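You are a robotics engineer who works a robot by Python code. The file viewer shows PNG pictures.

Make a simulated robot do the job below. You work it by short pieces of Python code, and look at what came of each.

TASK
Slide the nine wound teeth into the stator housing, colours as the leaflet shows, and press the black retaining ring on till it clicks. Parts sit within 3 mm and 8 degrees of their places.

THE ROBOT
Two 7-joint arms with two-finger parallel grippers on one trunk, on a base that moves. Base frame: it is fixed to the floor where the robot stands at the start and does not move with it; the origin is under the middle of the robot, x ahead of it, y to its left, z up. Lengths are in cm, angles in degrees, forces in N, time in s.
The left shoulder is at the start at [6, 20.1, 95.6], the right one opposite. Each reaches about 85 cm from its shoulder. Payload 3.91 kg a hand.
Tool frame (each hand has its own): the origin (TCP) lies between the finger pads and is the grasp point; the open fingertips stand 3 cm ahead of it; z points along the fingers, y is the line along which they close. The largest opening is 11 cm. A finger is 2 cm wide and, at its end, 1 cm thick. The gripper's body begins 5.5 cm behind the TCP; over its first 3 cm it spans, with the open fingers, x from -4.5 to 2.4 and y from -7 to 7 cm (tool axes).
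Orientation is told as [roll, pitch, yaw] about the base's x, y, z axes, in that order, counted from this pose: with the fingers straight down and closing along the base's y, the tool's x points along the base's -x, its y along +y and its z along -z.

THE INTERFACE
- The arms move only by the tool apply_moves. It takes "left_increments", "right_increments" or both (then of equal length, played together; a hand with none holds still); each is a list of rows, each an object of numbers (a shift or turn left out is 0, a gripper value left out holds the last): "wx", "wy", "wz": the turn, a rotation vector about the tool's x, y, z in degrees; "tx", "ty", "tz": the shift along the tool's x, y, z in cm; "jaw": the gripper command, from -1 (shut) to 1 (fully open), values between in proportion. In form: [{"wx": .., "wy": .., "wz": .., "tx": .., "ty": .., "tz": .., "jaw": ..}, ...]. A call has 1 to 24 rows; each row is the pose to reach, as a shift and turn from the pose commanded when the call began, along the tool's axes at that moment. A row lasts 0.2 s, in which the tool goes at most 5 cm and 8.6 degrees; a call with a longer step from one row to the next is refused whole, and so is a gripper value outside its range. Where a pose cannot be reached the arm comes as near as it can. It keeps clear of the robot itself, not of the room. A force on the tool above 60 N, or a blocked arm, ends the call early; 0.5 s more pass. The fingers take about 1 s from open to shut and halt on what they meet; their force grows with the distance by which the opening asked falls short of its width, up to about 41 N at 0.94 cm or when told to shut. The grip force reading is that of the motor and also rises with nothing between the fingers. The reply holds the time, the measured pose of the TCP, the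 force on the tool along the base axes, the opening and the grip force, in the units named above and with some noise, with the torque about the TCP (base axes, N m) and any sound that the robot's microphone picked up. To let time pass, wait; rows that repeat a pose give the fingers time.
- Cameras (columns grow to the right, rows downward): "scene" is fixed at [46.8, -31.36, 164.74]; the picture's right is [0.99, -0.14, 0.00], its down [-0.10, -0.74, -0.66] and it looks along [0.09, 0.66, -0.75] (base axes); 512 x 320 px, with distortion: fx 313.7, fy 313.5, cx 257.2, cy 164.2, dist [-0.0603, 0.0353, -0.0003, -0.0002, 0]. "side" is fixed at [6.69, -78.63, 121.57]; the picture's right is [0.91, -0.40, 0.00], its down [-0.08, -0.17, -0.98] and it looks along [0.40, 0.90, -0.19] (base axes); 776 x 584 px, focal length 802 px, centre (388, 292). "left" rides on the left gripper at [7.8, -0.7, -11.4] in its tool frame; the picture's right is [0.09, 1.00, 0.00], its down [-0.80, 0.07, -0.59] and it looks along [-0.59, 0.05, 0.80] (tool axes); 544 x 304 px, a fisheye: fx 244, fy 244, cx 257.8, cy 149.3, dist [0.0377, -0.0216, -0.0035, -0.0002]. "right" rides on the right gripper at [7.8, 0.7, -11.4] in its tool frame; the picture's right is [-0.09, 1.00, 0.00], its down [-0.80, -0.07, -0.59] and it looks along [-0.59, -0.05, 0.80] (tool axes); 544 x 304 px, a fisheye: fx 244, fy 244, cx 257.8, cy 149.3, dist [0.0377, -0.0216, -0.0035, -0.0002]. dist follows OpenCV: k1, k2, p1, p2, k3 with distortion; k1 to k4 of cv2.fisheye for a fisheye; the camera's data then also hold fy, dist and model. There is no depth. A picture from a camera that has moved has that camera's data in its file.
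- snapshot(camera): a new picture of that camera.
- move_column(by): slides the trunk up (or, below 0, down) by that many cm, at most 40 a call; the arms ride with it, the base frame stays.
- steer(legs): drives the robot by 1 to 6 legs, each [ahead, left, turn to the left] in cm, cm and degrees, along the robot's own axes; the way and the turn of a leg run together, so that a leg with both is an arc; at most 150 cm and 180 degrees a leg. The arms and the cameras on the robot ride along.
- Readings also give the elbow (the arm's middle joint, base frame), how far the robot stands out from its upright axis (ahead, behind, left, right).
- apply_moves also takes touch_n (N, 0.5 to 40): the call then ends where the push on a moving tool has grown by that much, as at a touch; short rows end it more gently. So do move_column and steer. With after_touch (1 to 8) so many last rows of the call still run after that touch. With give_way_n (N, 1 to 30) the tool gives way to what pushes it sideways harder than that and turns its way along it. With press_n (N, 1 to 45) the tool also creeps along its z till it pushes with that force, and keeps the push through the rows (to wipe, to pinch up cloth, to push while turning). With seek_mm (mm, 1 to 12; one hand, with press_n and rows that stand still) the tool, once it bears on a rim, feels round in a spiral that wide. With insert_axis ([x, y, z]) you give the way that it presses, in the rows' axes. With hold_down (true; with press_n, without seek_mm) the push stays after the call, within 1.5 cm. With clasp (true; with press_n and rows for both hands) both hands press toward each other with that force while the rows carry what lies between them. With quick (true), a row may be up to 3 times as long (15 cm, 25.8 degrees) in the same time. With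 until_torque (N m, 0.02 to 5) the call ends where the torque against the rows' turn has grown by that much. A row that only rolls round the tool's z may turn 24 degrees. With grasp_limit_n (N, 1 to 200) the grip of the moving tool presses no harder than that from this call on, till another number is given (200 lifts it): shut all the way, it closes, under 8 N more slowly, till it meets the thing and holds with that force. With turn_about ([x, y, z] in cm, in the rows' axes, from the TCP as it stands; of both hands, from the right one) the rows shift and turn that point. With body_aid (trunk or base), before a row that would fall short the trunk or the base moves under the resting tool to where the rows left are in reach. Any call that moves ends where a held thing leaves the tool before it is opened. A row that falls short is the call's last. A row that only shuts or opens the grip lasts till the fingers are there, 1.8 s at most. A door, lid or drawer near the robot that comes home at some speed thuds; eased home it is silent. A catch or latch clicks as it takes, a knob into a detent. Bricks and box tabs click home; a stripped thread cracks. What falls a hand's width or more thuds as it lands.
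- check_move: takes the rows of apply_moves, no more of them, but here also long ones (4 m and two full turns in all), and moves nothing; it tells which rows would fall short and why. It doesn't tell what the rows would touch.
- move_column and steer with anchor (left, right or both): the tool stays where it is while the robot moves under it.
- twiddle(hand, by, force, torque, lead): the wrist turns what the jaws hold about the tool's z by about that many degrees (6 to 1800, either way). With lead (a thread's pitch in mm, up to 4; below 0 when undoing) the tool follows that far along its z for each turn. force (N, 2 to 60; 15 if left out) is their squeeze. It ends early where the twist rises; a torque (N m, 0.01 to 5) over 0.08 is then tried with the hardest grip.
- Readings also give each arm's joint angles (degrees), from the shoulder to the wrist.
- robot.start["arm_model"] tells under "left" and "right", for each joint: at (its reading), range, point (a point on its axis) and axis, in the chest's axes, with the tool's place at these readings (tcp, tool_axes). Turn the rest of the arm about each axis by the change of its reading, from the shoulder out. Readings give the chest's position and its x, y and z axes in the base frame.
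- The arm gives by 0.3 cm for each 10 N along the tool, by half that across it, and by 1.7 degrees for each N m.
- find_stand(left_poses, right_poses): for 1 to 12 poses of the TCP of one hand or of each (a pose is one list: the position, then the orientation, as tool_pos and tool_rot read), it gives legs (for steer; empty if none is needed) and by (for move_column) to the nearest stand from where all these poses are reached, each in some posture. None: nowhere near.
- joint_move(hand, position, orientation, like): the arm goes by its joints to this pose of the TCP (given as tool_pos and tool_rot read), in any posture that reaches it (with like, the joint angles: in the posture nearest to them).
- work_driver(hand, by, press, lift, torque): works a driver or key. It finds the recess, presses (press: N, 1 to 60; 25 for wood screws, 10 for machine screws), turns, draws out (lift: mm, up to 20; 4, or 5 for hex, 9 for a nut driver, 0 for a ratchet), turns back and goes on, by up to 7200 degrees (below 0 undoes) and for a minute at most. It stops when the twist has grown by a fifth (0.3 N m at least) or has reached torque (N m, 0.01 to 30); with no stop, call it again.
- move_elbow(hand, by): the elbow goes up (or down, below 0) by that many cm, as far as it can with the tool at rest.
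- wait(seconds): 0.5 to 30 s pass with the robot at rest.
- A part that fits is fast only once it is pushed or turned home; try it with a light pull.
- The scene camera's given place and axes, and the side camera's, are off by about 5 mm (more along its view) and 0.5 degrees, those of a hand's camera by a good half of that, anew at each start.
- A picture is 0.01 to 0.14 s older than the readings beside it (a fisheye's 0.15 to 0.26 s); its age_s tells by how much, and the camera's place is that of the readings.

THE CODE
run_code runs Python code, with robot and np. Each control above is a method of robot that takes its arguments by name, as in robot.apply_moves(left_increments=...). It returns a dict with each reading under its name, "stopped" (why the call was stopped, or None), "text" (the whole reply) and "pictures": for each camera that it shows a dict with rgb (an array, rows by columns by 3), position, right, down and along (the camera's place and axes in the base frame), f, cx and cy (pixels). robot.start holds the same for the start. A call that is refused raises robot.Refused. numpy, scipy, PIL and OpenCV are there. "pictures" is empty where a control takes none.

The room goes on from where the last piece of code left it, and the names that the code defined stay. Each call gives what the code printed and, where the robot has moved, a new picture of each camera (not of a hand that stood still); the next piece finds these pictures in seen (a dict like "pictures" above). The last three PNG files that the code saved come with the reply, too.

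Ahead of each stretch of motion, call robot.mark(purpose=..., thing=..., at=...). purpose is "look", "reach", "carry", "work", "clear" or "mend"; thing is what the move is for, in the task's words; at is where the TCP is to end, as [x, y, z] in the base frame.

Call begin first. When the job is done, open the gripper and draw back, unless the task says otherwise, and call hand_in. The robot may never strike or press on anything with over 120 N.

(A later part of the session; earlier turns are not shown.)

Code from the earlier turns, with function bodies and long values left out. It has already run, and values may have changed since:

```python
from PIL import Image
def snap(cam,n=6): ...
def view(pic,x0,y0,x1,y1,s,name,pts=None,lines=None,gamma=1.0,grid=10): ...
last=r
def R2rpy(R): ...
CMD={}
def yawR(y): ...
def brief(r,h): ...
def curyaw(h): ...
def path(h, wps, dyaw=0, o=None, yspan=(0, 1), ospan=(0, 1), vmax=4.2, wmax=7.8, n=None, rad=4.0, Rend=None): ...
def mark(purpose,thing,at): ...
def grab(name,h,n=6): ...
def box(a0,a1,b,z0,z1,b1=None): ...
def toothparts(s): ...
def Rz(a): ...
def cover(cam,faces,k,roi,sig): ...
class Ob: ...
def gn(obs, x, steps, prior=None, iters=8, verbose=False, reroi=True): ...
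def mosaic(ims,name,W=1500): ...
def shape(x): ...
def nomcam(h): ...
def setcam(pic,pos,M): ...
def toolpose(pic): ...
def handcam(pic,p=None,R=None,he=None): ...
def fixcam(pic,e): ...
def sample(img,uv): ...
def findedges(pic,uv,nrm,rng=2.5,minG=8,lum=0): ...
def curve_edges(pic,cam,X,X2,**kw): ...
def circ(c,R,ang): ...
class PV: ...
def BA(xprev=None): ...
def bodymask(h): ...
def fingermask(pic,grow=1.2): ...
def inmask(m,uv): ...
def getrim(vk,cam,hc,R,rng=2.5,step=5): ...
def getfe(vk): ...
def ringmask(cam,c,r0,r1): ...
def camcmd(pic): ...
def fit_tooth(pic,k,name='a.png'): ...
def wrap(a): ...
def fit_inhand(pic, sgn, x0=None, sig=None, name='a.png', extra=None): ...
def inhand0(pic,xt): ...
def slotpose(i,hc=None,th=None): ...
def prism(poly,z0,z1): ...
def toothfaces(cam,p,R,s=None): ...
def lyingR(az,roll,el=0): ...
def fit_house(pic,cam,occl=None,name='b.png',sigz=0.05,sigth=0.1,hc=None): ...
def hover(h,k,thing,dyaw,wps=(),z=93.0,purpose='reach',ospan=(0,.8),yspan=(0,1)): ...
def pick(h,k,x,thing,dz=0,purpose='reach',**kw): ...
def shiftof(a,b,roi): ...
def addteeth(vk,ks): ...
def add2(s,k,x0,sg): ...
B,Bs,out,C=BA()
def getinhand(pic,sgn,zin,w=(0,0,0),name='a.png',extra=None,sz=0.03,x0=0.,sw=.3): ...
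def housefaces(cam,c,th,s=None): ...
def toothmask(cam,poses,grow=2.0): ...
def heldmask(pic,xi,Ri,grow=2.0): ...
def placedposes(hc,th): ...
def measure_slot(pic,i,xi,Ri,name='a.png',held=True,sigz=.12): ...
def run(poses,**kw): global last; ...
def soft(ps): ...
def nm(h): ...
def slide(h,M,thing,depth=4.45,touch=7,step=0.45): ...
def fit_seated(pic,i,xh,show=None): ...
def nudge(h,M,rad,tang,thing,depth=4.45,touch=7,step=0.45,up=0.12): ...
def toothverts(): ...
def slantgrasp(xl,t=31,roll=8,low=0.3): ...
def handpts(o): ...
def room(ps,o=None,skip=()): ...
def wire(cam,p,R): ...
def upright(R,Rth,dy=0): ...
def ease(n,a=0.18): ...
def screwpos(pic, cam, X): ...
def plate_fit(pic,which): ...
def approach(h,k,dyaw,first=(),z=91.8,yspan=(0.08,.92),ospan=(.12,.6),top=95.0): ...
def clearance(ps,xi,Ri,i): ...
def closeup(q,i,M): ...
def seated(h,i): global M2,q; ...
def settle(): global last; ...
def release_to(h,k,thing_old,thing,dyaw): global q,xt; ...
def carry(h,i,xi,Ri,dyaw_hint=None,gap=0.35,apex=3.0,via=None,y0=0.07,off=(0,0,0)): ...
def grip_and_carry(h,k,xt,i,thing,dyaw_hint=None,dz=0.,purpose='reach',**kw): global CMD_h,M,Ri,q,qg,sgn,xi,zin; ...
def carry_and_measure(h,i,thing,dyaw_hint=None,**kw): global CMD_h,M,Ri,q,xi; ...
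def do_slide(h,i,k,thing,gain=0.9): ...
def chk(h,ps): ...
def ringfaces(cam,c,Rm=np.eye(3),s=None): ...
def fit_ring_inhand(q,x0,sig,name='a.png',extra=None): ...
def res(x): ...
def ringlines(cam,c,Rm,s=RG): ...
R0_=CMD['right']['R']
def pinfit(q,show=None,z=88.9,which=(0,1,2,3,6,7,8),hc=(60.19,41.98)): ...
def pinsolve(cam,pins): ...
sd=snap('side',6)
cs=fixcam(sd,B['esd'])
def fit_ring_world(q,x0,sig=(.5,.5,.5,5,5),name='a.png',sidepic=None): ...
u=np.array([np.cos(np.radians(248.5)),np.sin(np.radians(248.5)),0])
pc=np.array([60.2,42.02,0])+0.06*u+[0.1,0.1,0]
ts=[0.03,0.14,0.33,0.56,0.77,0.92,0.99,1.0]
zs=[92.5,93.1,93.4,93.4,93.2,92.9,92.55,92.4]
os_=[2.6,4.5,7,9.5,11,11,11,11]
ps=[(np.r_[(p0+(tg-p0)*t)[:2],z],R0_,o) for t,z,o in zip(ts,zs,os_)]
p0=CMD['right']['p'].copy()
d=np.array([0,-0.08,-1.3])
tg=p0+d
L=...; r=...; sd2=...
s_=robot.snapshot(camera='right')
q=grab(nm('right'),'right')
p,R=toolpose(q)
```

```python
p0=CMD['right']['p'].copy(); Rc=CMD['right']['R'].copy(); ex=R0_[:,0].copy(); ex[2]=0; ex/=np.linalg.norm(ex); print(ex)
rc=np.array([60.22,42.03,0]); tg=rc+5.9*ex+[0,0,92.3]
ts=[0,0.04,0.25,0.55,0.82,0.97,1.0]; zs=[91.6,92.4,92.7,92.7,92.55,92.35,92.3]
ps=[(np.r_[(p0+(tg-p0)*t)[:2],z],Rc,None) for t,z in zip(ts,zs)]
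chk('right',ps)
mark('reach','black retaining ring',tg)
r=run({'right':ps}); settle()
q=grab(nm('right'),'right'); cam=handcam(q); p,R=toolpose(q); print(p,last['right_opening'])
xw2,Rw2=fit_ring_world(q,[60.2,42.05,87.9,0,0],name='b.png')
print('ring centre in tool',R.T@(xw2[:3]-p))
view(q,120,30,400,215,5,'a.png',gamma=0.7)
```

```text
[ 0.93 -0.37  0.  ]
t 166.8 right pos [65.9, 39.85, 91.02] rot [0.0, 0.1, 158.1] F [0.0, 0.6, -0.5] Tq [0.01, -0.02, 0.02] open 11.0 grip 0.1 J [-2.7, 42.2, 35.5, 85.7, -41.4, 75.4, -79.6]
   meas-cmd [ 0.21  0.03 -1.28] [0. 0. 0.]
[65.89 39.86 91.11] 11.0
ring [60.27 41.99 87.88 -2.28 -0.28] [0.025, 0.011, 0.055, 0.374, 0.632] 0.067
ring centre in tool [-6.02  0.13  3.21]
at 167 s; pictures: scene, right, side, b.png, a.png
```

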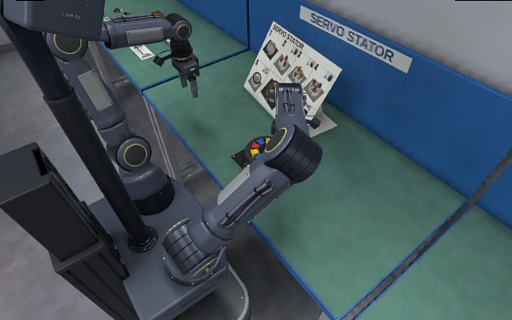

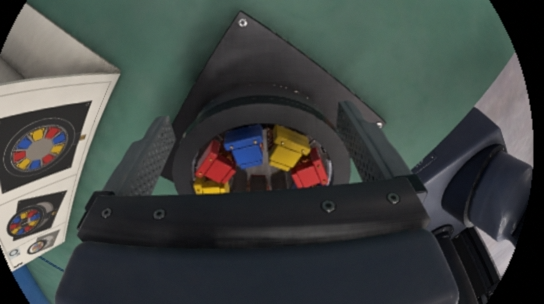

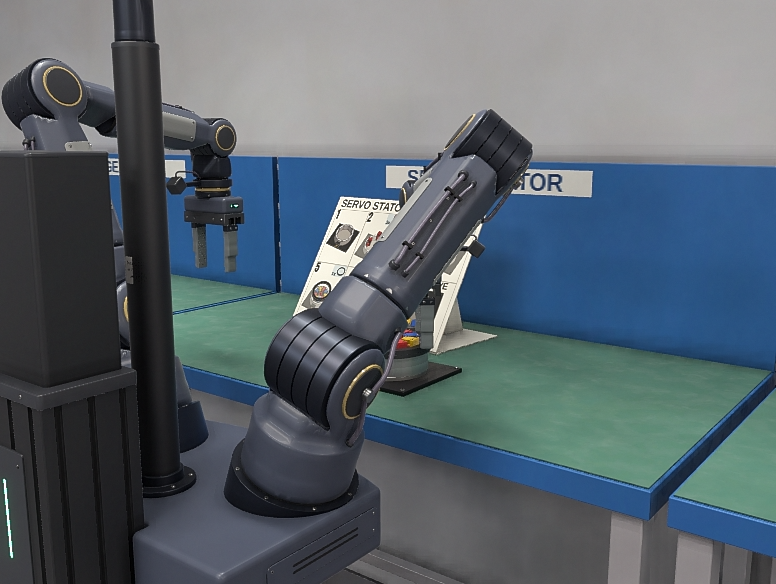

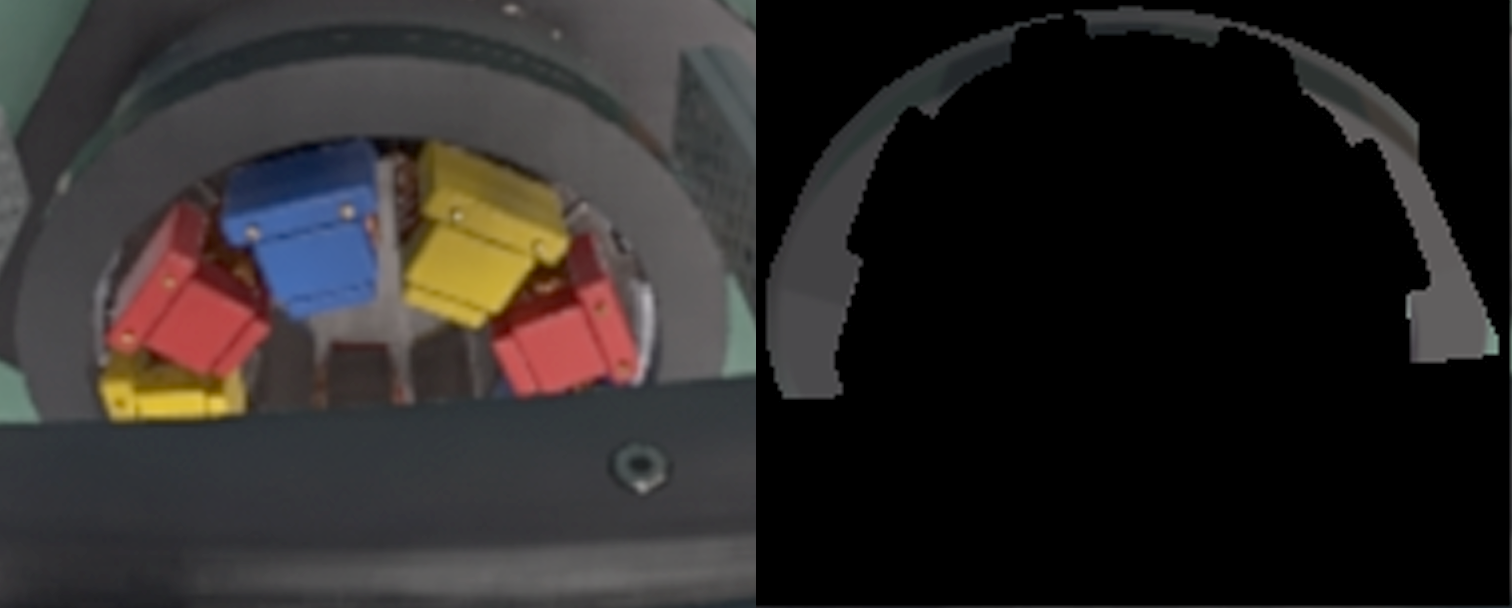

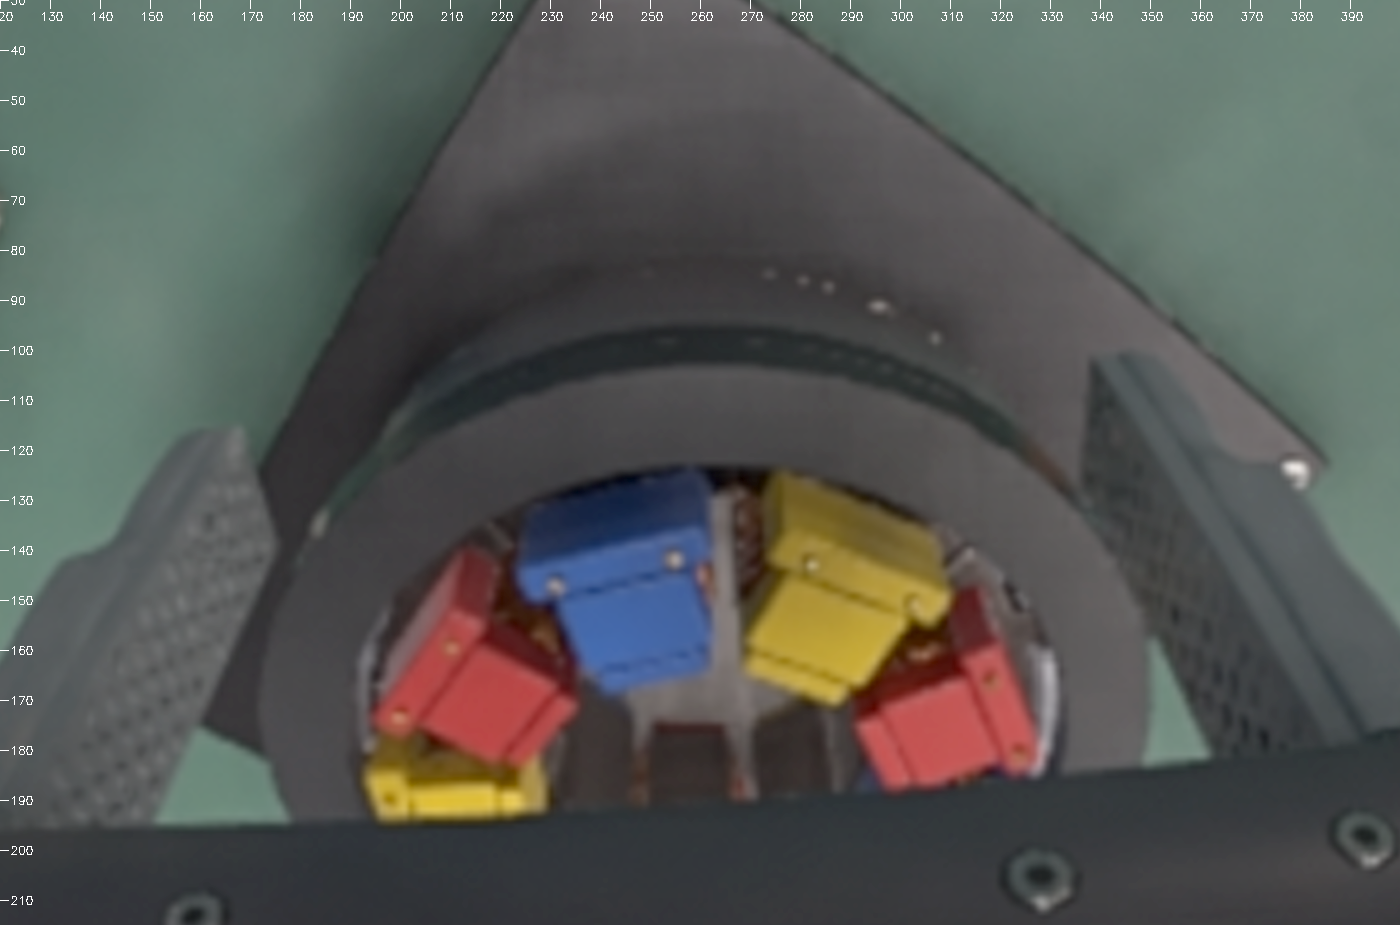

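```python
CMD['right']['p']=p.copy(); p0=p.copy(); ey=Rc[:,1].copy(); ey[2]=0
d=0.12*ey-0.03*ex+[0,0,-1.08]; tg=p0+d
mark('reach','black retaining ring',tg)
r=run({'right':[(p0+d*[1,1,0.2],Rc,None),(p0+d*[1,1,0.55],Rc,None),(p0+d*[1,1,0.88],Rc,None),(tg,Rc,None)]},touch_n=3)
print(r['stopped'])
if r['stopped'] is None:
    r=run({'right':[(tg,Rc,9.85),(tg,Rc,9.85)]})
    q=grab(nm('right'),'right'); view(q,120,30,400,215,5,'a.png',gamma=0.7)
```

```text
t 168.5 right pos [65.78, 39.83, 90.06] rot [0.0, 0.1, 158.0] F [-0.3, 0.3, 0.0] Tq [-0.01, -0.02, 0.01] open 11.0 grip 0.0 J [-2.4, 42.6, 35.0, 86.9, -41.9, 73.9, -79.1]
   meas-cmd [-0.04  0.07  0.03] [ 0.   0.  -0.1]
None
t 169.5 right pos [65.95, 39.69, 90.14] rot [0.0, 0.2, 158.1] F [3.0, 1.0, 0.5] Tq [-0.03, -0.09, 0.03] open 9.94 grip 6.0 J [-2.5, 42.6, 34.9, 86.8, -42.1, 74.0, -79.1]
   meas-cmd [ 0.13 -0.07  0.11] [-0.04 -0.09 -0.  ]
    {'left_mean force': [-0.06, -0.17, -0.03], 'right_mean force': [2.83, 0.7, 0.37]}
at 170 s; pictures: scene, right, side, a.png
```

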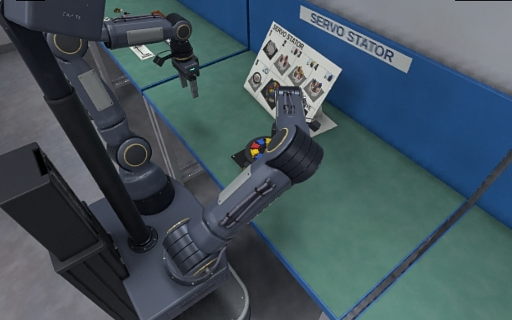

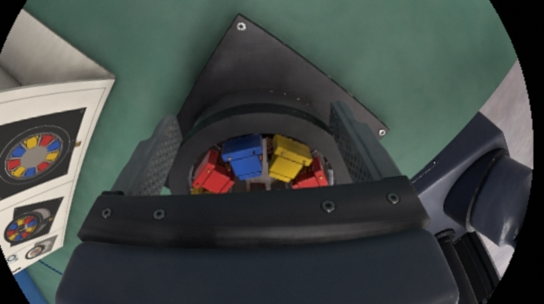

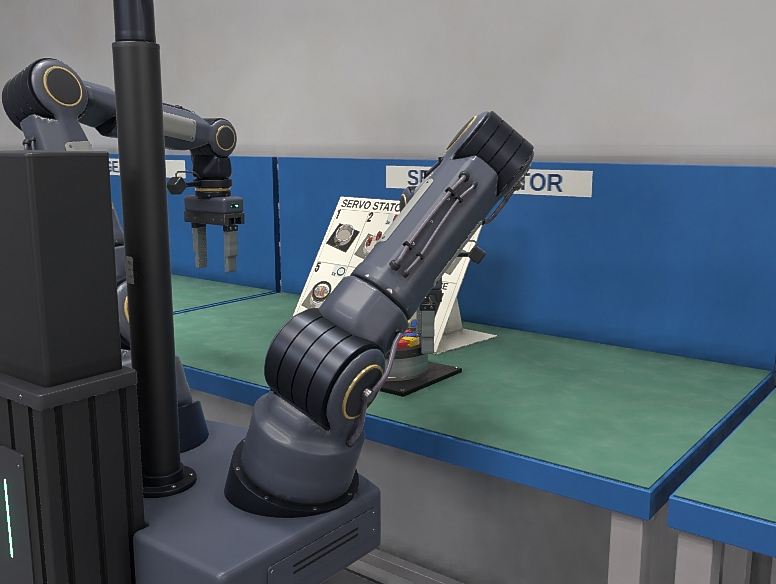

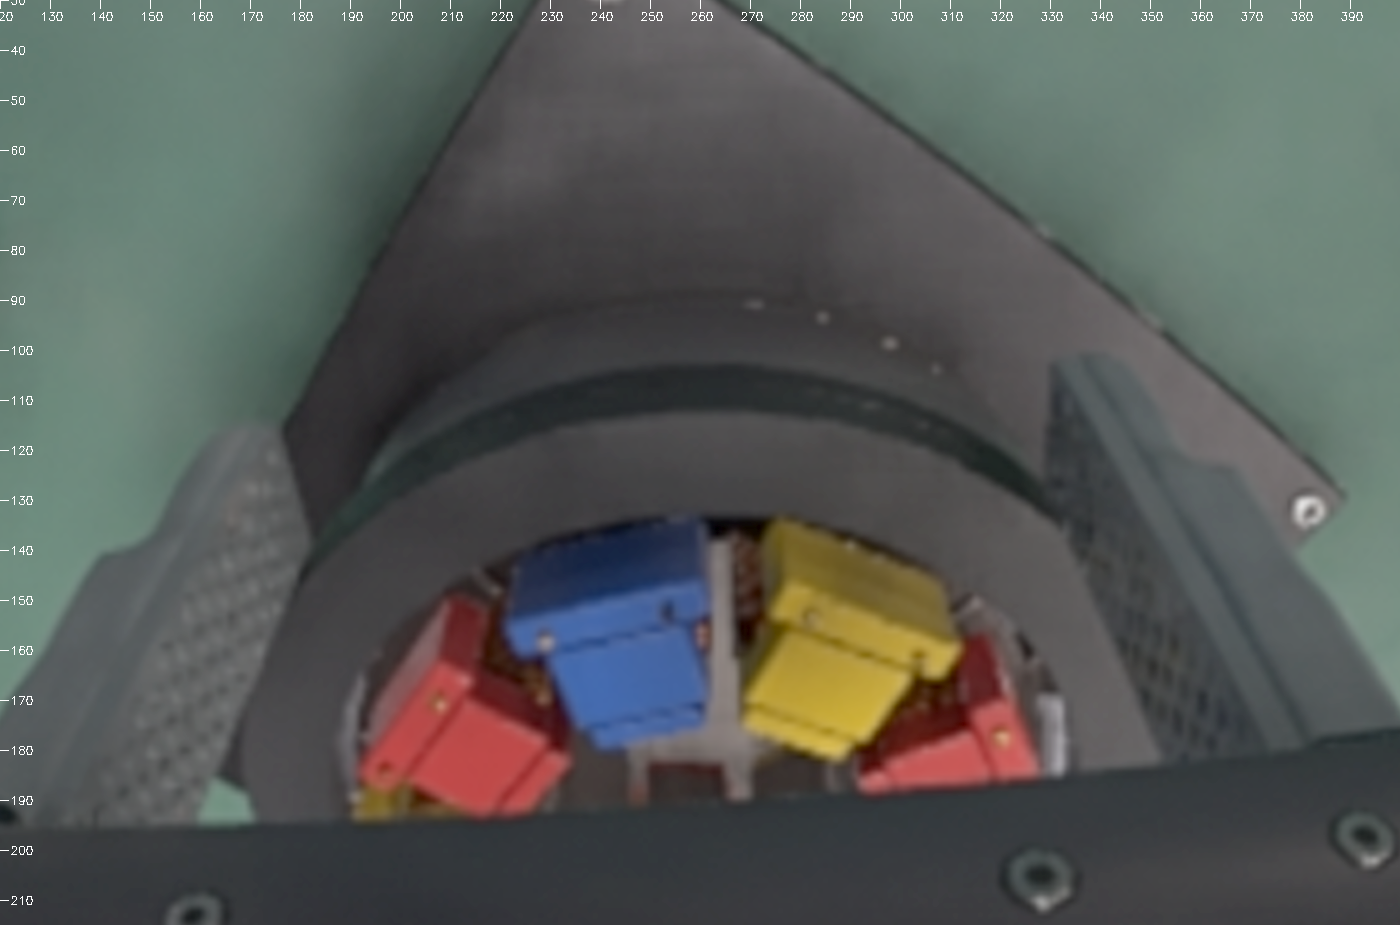

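```python
p0=CMD['right']['p'].copy(); tg=p0+[0,0,0.2]
sd3=snap('side',6)
mark('work','black retaining ring',tg)
r=run({'right':[(p0+[0,0,0.1],Rc,None),(tg,Rc,None)]})
print(r['stopped'])
q2=grab(nm('right'),'right'); sd4=snap('side',6)
Image.fromarray(np.hstack([view(s_,160,80,350,200,4.5,None,gamma=0.7) for s_ in(q,q2)])).save('a.png')
Image.fromarray(np.hstack([view(s_,375,312,440,365,12,None,gamma=0.7,lines=L) for s_ in(sd3,sd4)])).save('b.png')
```

```text
t 170.1 right pos [65.95, 39.69, 90.14] rot [0.0, 0.2, 158.1] F [3.4, 3.8, -2.8] Tq [-0.12, -0.07, -0.04] open 9.93 grip 6.0 J [-2.5, 42.6, 34.9, 86.8, -42.1, 73.9, -79.1]
   meas-cmd [ 0.13 -0.07 -0.09] [-0.04 -0.09 -0.  ]
None
at 170 s; pictures: scene, side, a.png, b.png
```

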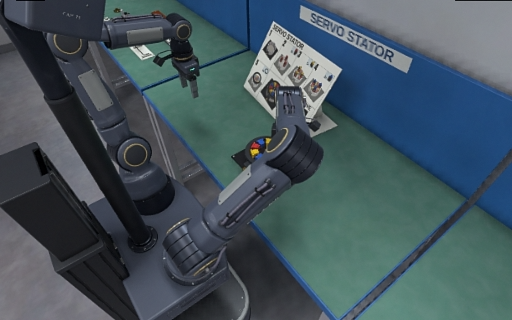

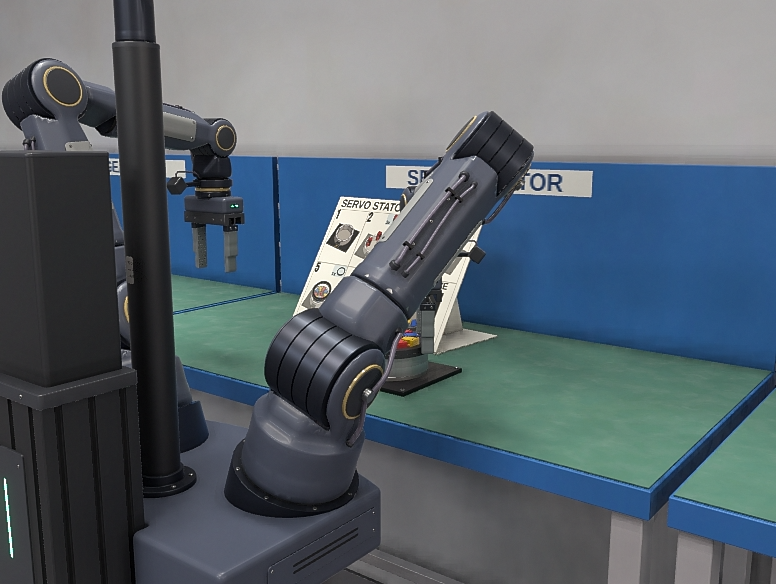

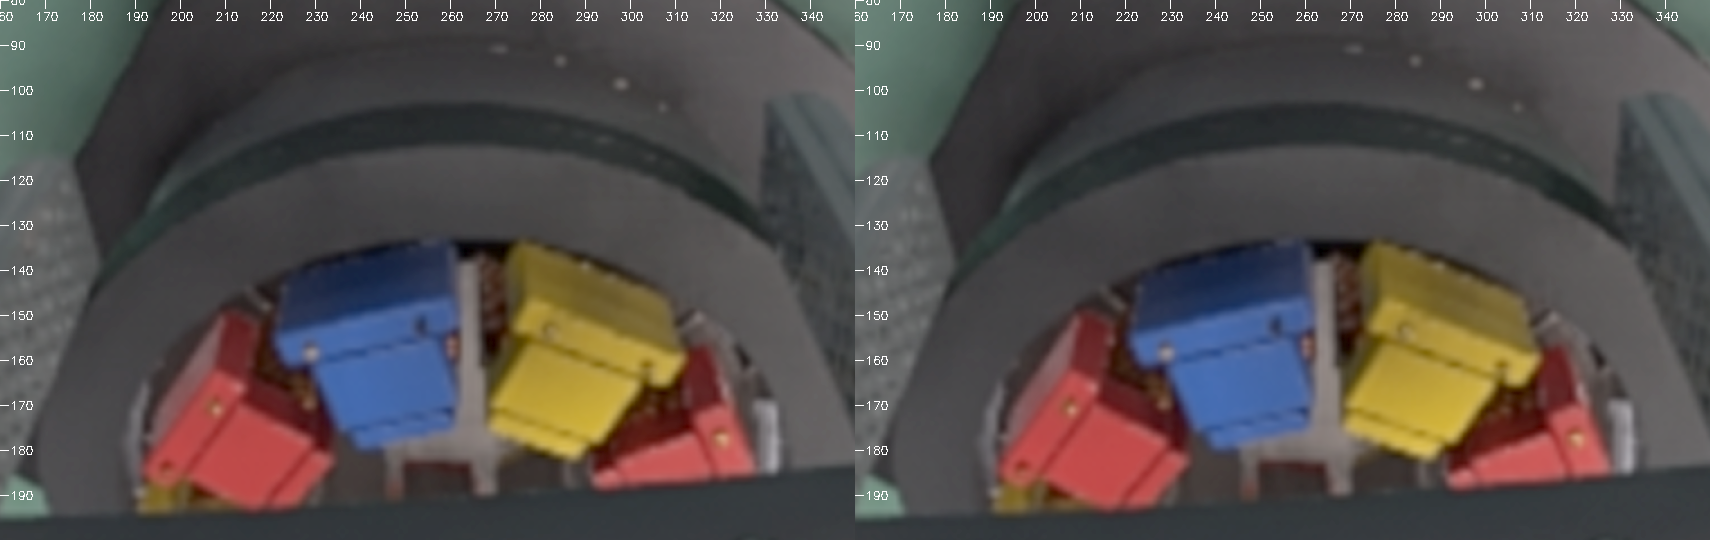

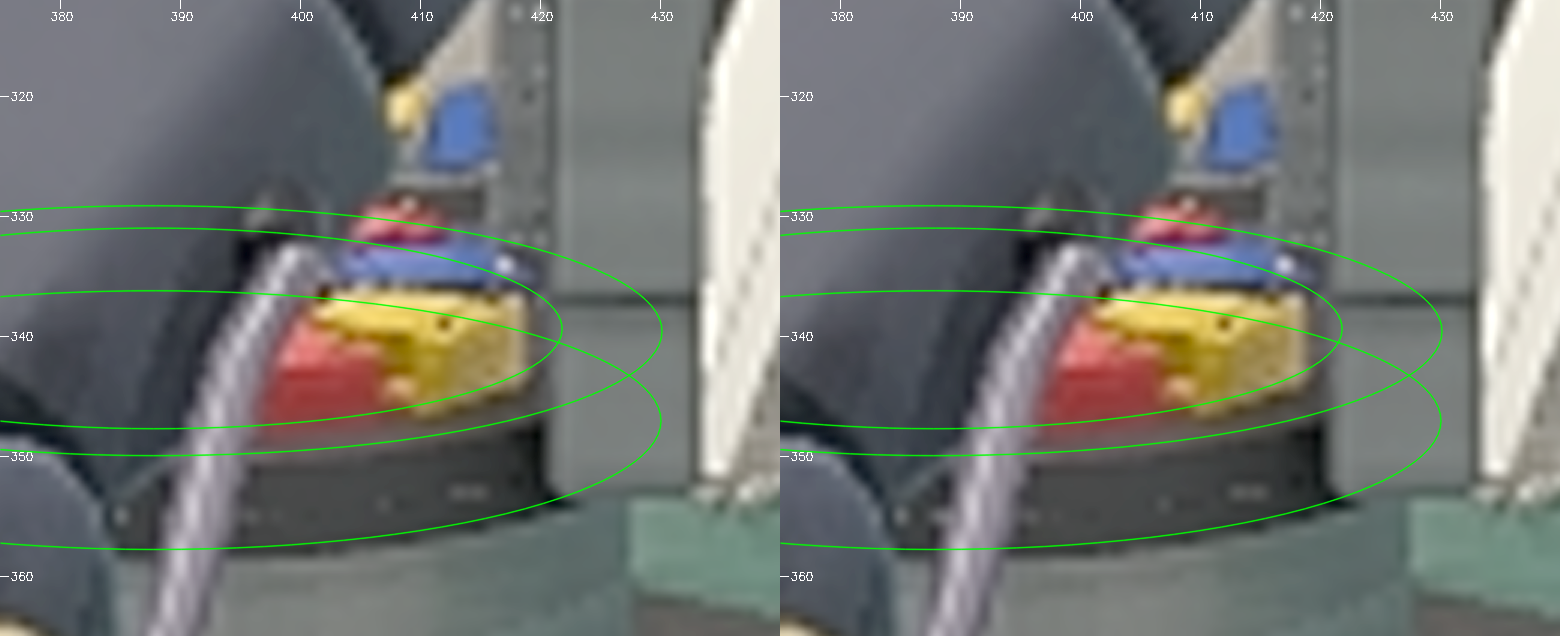

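```python
p0=CMD['right']['p'].copy(); tg=p0+[0.08,0.12,0.16]
mark('work','black retaining ring',tg)
r=run({'right':[(tg,Rc,None)]})
print(r['stopped'])
q3=grab(nm('right'),'right'); sd5=snap('side',6)
Image.fromarray(np.hstack([view(s_,160,80,350,200,4.5,None,gamma=0.7) for s_ in(q,q3)])).save('a.png')
Image.fromarray(np.hstack([view(s_,375,312,440,365,12,None,gamma=0.7,lines=L) for s_ in(sd3,sd5)])).save('b.png')
```

```text
t 171.1 right pos [66.05, 39.8, 90.28] rot [0.2, 0.4, 157.9] F [0.3, -0.5, 0.1] Tq [-0.01, 0.0, 0.0] open 9.81 grip 0.0 J [-2.6, 42.6, 34.9, 86.4, -41.9, 74.5, -79.2]
   meas-cmd [0. 0. 0.] [0. 0. 0.]
    ['heard: pop', 'stopped in row 1 (right hand): the held thing left the tool; the commanded pose is now the measured one']
    {'heard': 'pop'}
stopped in row 1 (right hand): the held thing left the tool; the commanded pose is now the measured one
at 171 s; pictures: scene, side, a.png, b.png
```

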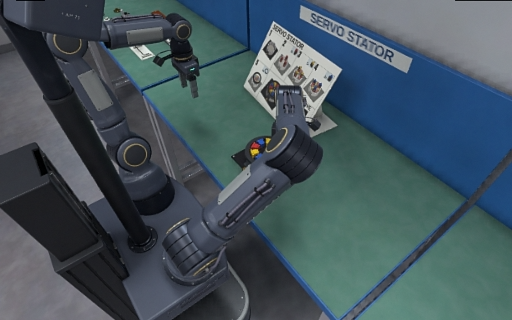

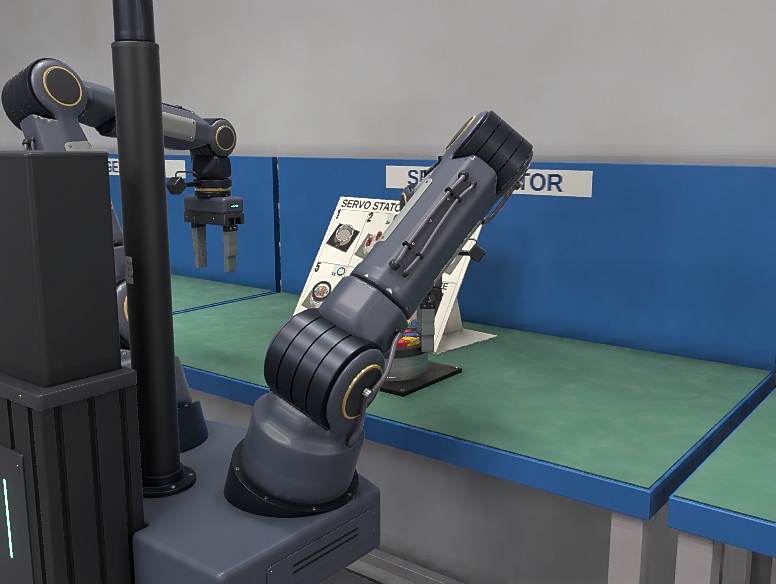

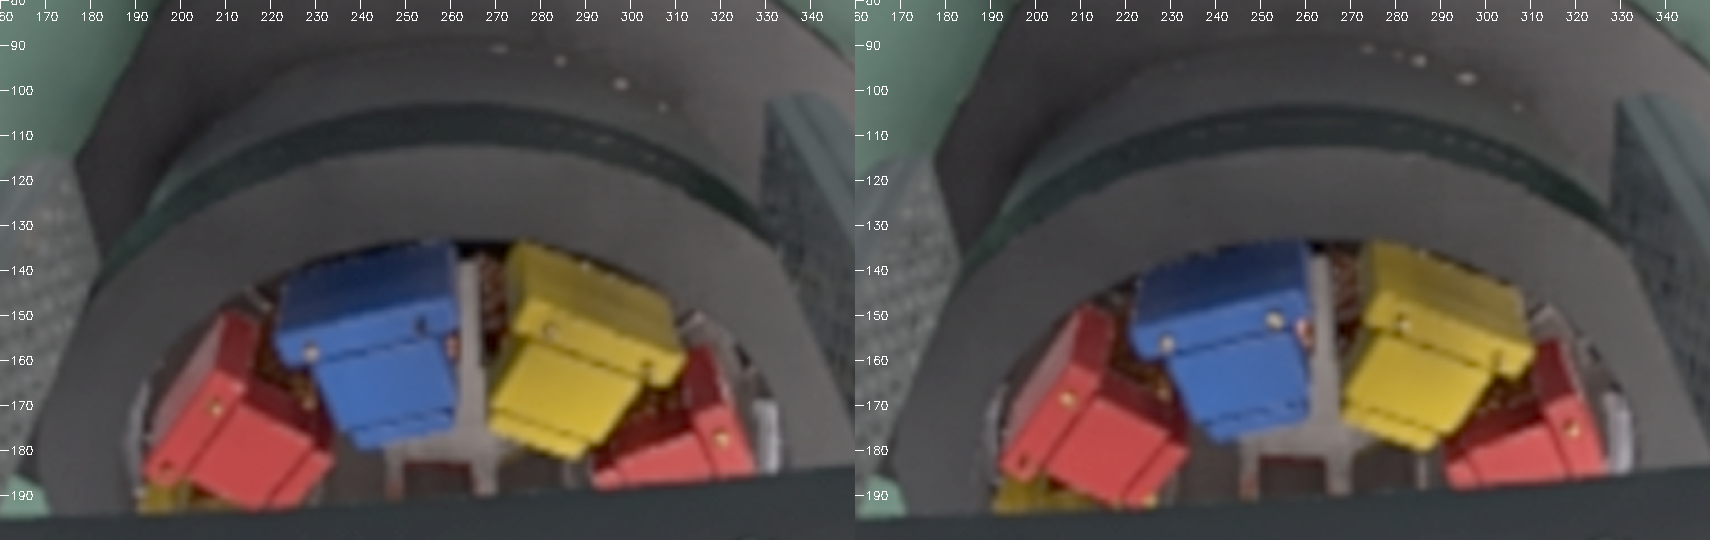

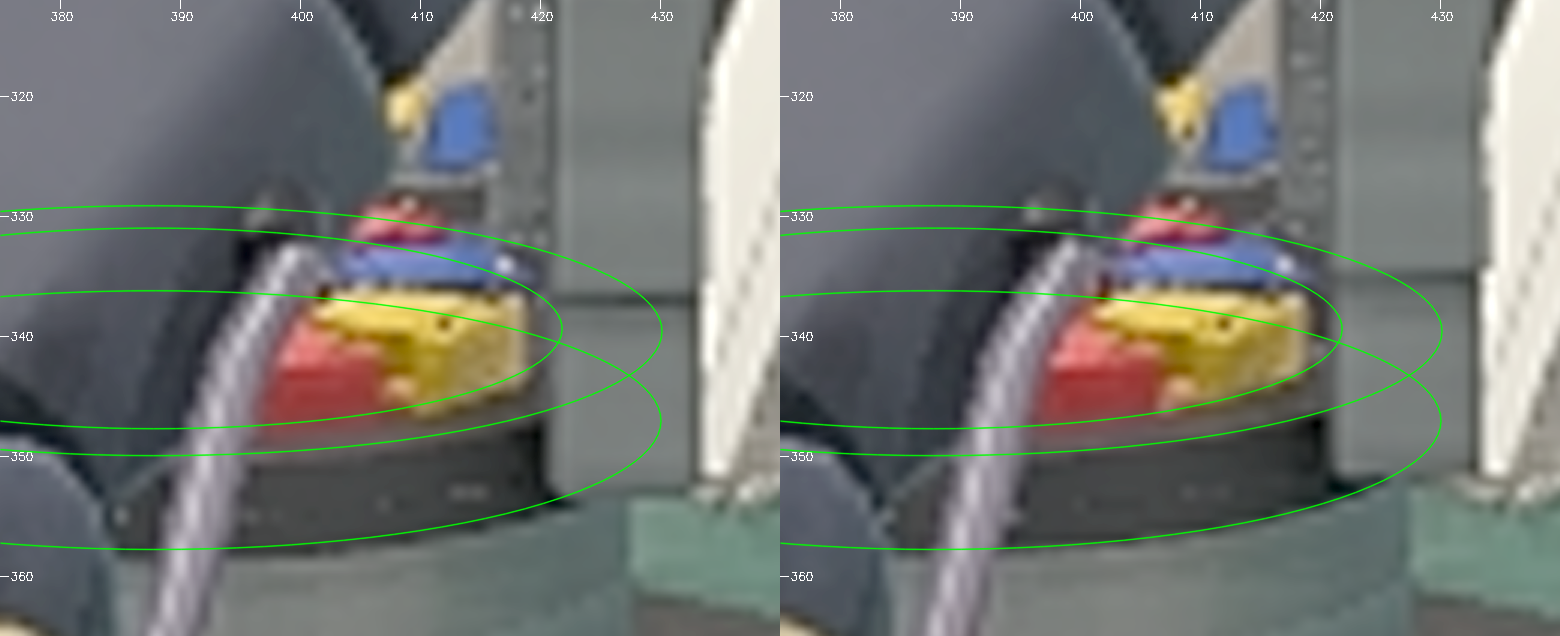

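```python
def edgey(pic,xs,y0,y1,sign=1):
    g=pic['rgb'].astype(float).mean(2); out=[]
    for x in xs:
        c=g[y0:y1,x-1:x+2].mean(1); d=sign*np.diff(c); k=d.argmax(); k=min(max(k,2),len(d)-3); w=np.clip(d[k-2:k+3],0,None)
        out.append(y0+0.5+k+(w*np.arange(-2,3)).sum()/w.sum())
    return np.array(out)
xs=[397,400,404,408,412,416,419]
sd6=snap('side',16)
for n_,s_ in (('pre-snap',sd),('pressed',sd2),('pinched',sd3),('pull 3N',sd4),('popped',sd5),('popped',sd6)):
    print(n_.ljust(9),edgey(s_,xs,351,364).round(2))
settle(); print(last['right_mean force'],last['right_opening'],last['right_grip_force'],last.get('heard'))
q4=grab(nm('right'),'right',10); view(q4,120,60,400,200,5,'a.png',gamma=0.6)
sc=snap('scene',10); view(sc,220,115,300,185,12,'b.png',gamma=0.7)
```

```text
pre-snap  [357.78 357.5  357.44 356.78 356.55 355.59 354.65]
pressed   [358.5  358.5  358.33 357.5  356.81 356.42 355.62]
pinched   [358.5  358.5  358.28 357.5  356.8  356.12 355.23]
pull 3N   [358.5  358.5  358.31 357.5  356.81 356.09 355.24]
popped    [357.91 357.62 357.49 356.88 356.42 355.34 354.55]
popped    [357.91 357.63 357.49 356.89 356.43 355.35 354.55]
[-0.13, -0.52, 0.01] 9.81 0.1 None
at 172 s; pictures: scene, side, a.png, b.png
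```

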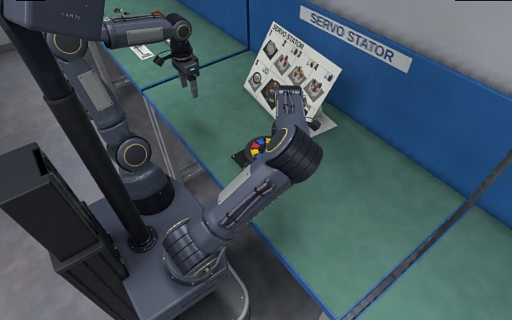

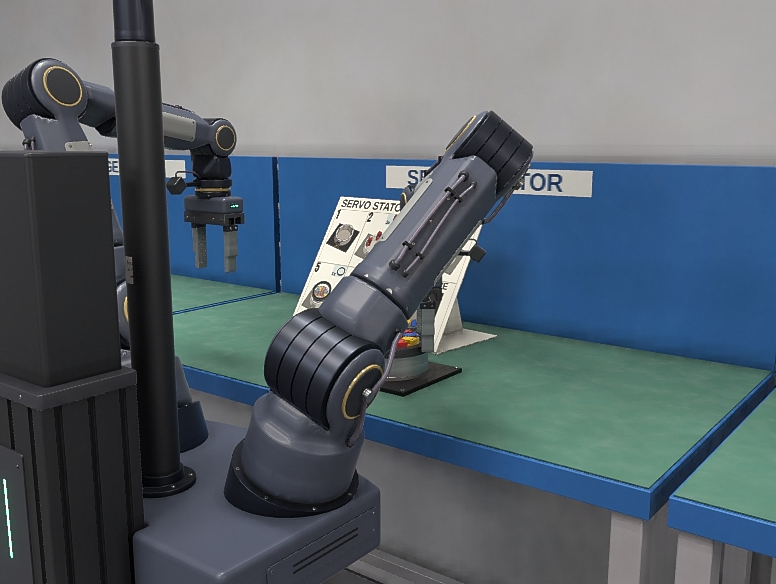

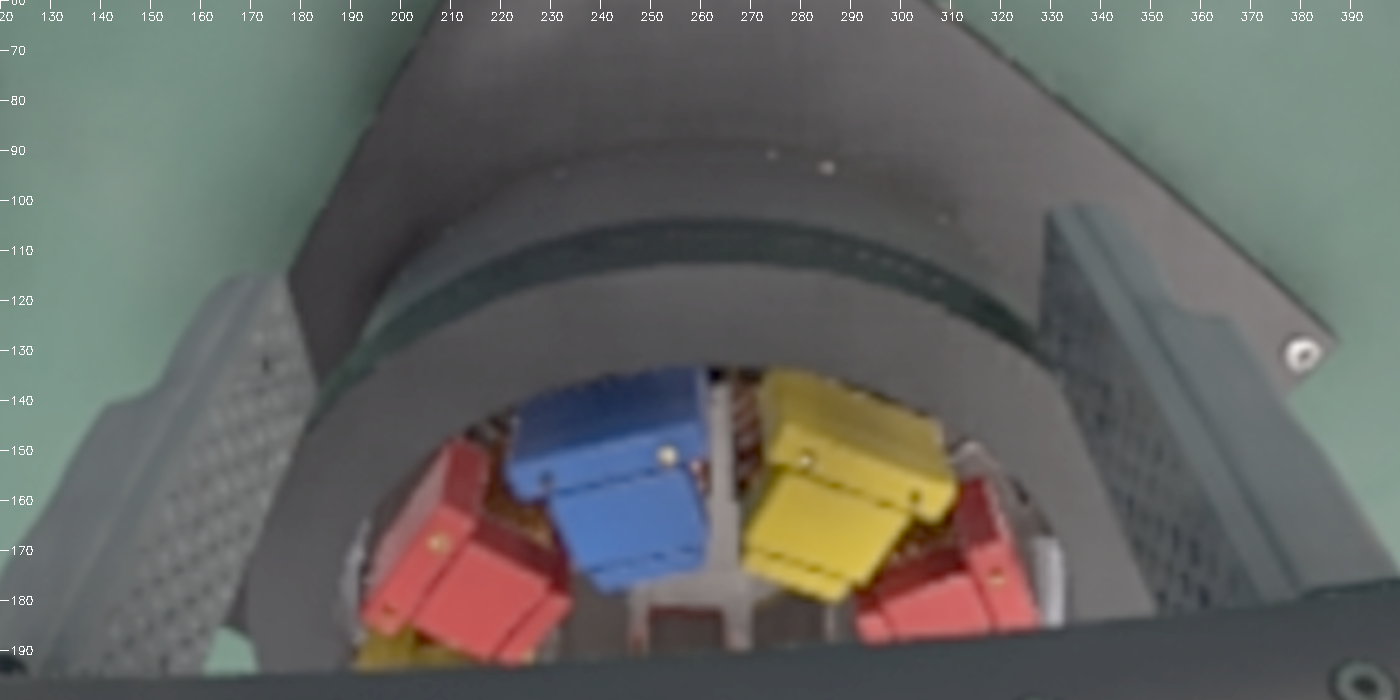

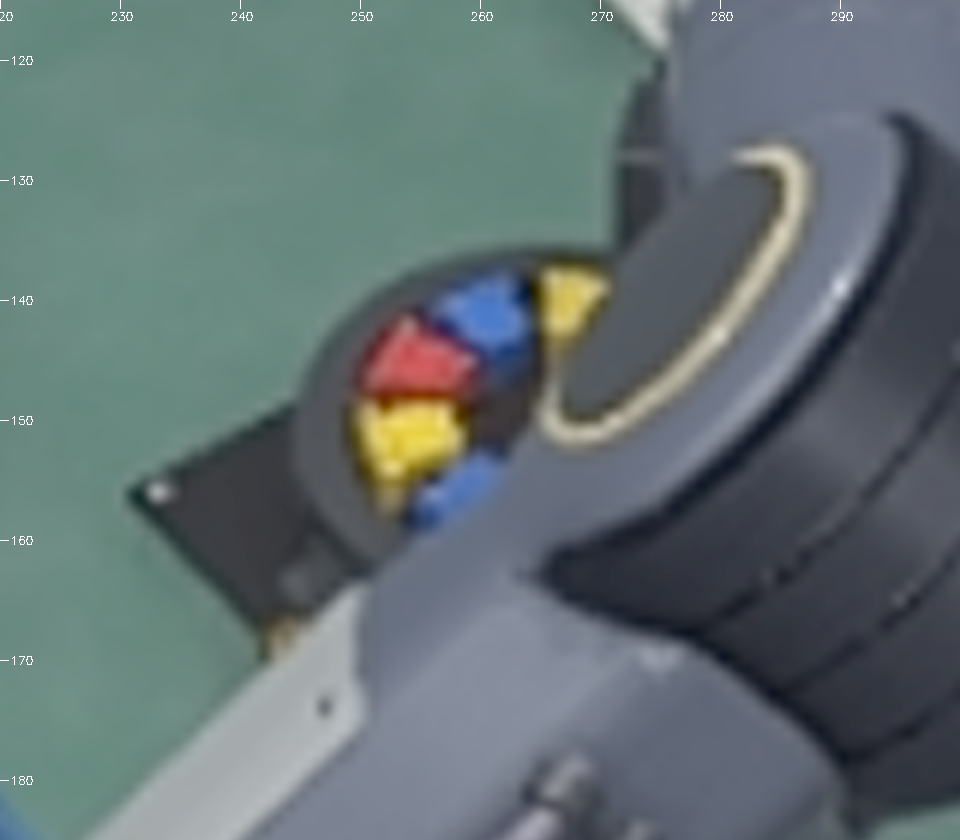

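```python
p,R=toolpose(q4); print(p,R2rpy(R)); CMD['right']['p']=p.copy(); CMD['right']['R']=R.copy(); p0=p.copy()
tg=np.array([60.2,42.02,0])+0.06*u+[0.05,0.0,92.0]
ts=[0,0.03,0.2,0.48,0.76,0.94,1.0,1.0]; zs=[90.45,91.3,92.1,92.5,92.5,92.35,92.12,92.0]; os_=[11]*8
ps=[(np.r_[(p0+(tg-p0)*t)[:2],z],R0_,o) for t,z,o in zip(ts,zs,os_)]
chk('right',ps)
mark('mend','black retaining ring',tg)
r=run({'right':ps}); settle()
q=grab(nm('right'),'right'); cam=handcam(q); p,R=toolpose(q); print(p,last['right_opening'])
view(q,120,0,400,215,5,'a.png',gamma=0.7)
xw,Rw=fit_ring_world(q,[60.2,42.05,88.05,0,0],name=None)
print('ring centre in tool',R.T@(xw[:3]-p))
sd7=snap('side',10); print(edgey(sd7,xs,351,364).round(2))
```

```text
[66.08 39.74 90.23] [  0.16   0.39 157.9 ]
t 173.6 right pos [60.13, 42.06, 92.19] rot [0.2, 0.0, 157.9] F [-0.1, 0.4, 0.2] Tq [0.0, 0.0, 0.01] open 10.97 grip 0.1 J [-9.1, 41.4, 36.3, 88.7, -39.6, 75.5, -71.7]
   meas-cmd [-0.1   0.1   0.19] [-0.19  0.08 -0.1 ]
[60.16 42.06 92.2 ] 10.97
ring [60.1  41.96 88.14  0.4  -0.01] [0.006, 0.008, 0.013, 0.123, 0.123] 0.298
ring centre in tool [-0.02  0.1   4.05]
[357.94 357.72 357.5  356.88 356.54 355.74 354.66]
at 174 s; pictures: scene, right, side, a.png
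```

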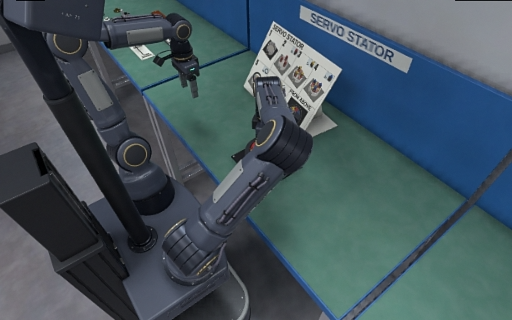

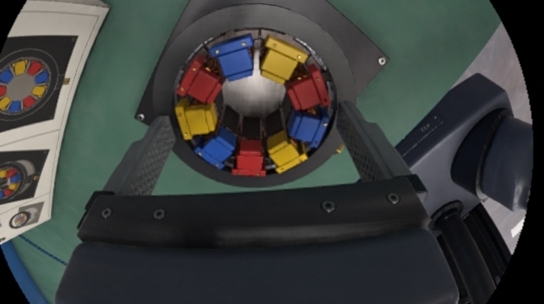

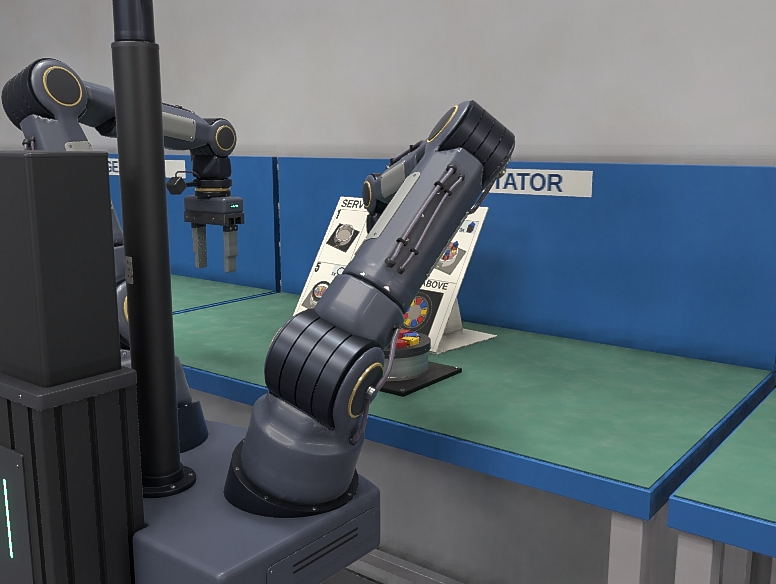

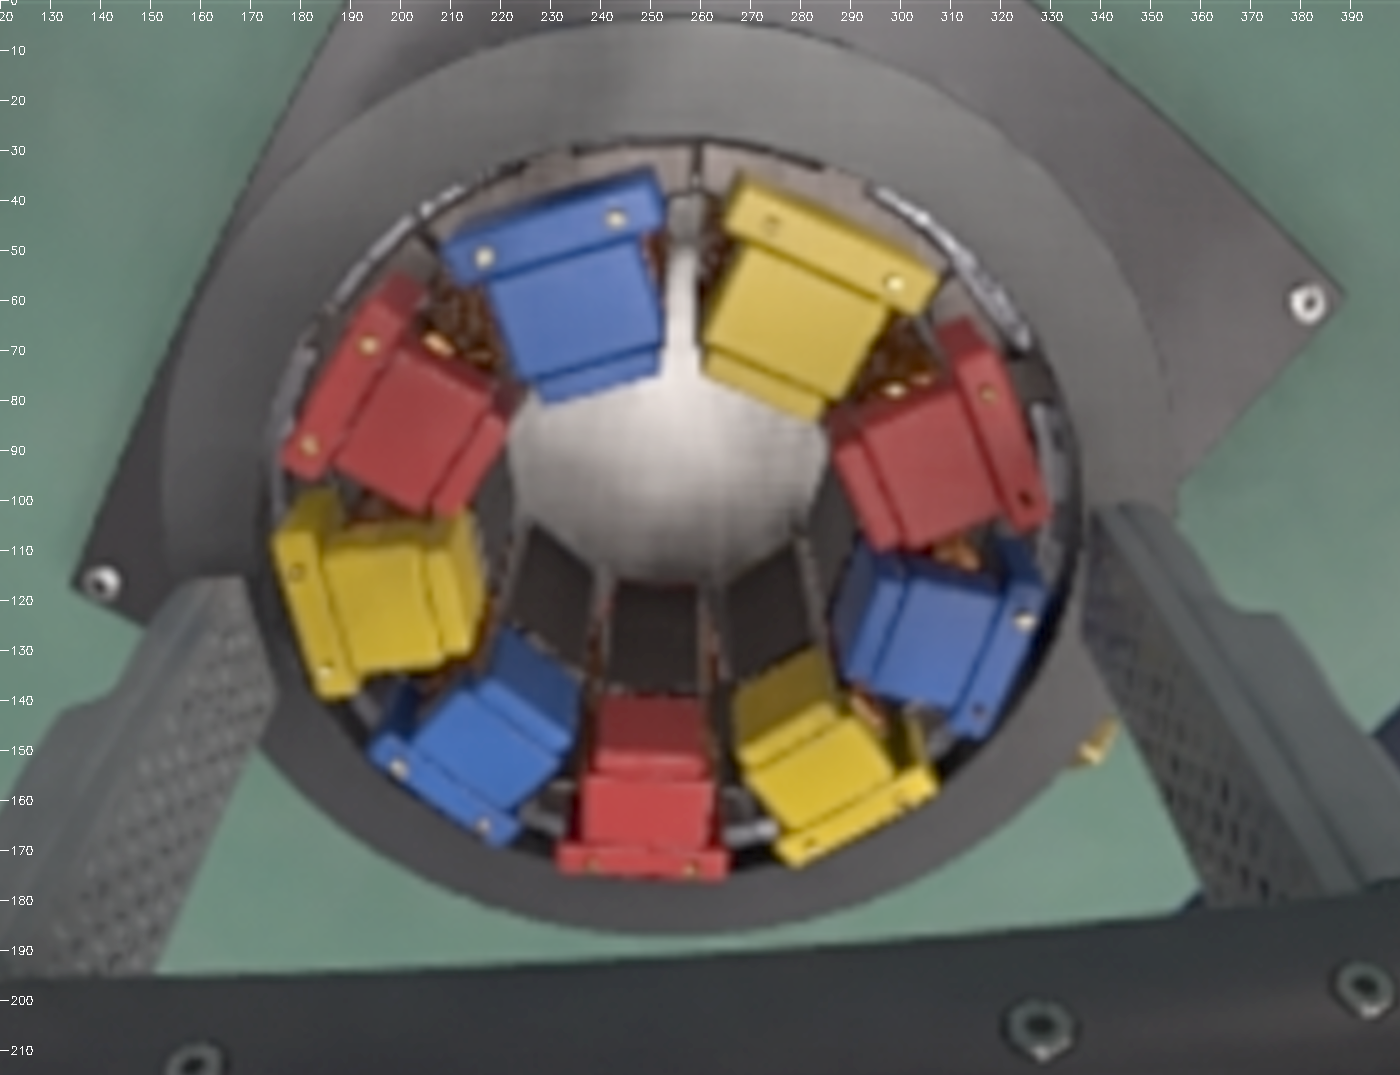

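```python
p0=CMD['right']['p'].copy(); d=np.array([-0.02,-0.05,-1.0]); tg=p0+d
mark('work','black retaining ring',p+d+[0,0,-0.25])
r=run({'right':[(p0+d*[1,1,0.45],R0_,None),(p0+d*[1,1,0.85],R0_,None),(tg,R0_,None)]},touch_n=4)
print(r['stopped'])
if r['right_tool_pos'][2]<91.4:
    pp=CMD['right']['p'].copy()
    r=run({'right':[(pp,CMD['right']['R'],None)]*8},press_n=42)
    q=grab(nm('right'),'right'); cam=handcam(q); p,R=toolpose(q); print(p)
    view(q,120,0,400,215,5,'a.png',gamma=0.7)
    sd8=snap('side',10); print(edgey(sd8,xs,351,364).round(2))
```

```text
t 175.0 right pos [60.08, 42.05, 91.24] rot [0.2, 0.0, 157.9] F [0.4, -0.7, 0.9] Tq [0.09, 0.0, 0.02] open 10.97 grip 0.1 J [-8.9, 42.0, 35.8, 89.9, -40.2, 73.8, -71.2]
   meas-cmd [-0.13  0.14  0.24] [-0.19  0.08 -0.1 ]
None
t 176.8 right pos [60.12, 41.94, 91.07] rot [0.1, 0.1, 157.9] F [1.6, -4.7, 41.1] Tq [-0.35, 0.2, 0.06] open 10.97 grip 0.0 J [-9.0, 42.4, 35.6, 89.7, -40.4, 73.7, -71.2]
   meas-cmd [0. 0. 0.] [0. 0. 0.]
    ['heard: snap']
    {'left_mean force': [0.02, 0.17, -0.21], 'right_mean force': [0.95, -3.39, 31.74], 'heard': 'snap'}
[60.11 42.   90.99]
[358.5  358.5  358.34 357.5  356.79 356.38 355.64]
at 177 s; pictures: scene, right, side, a.png
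```

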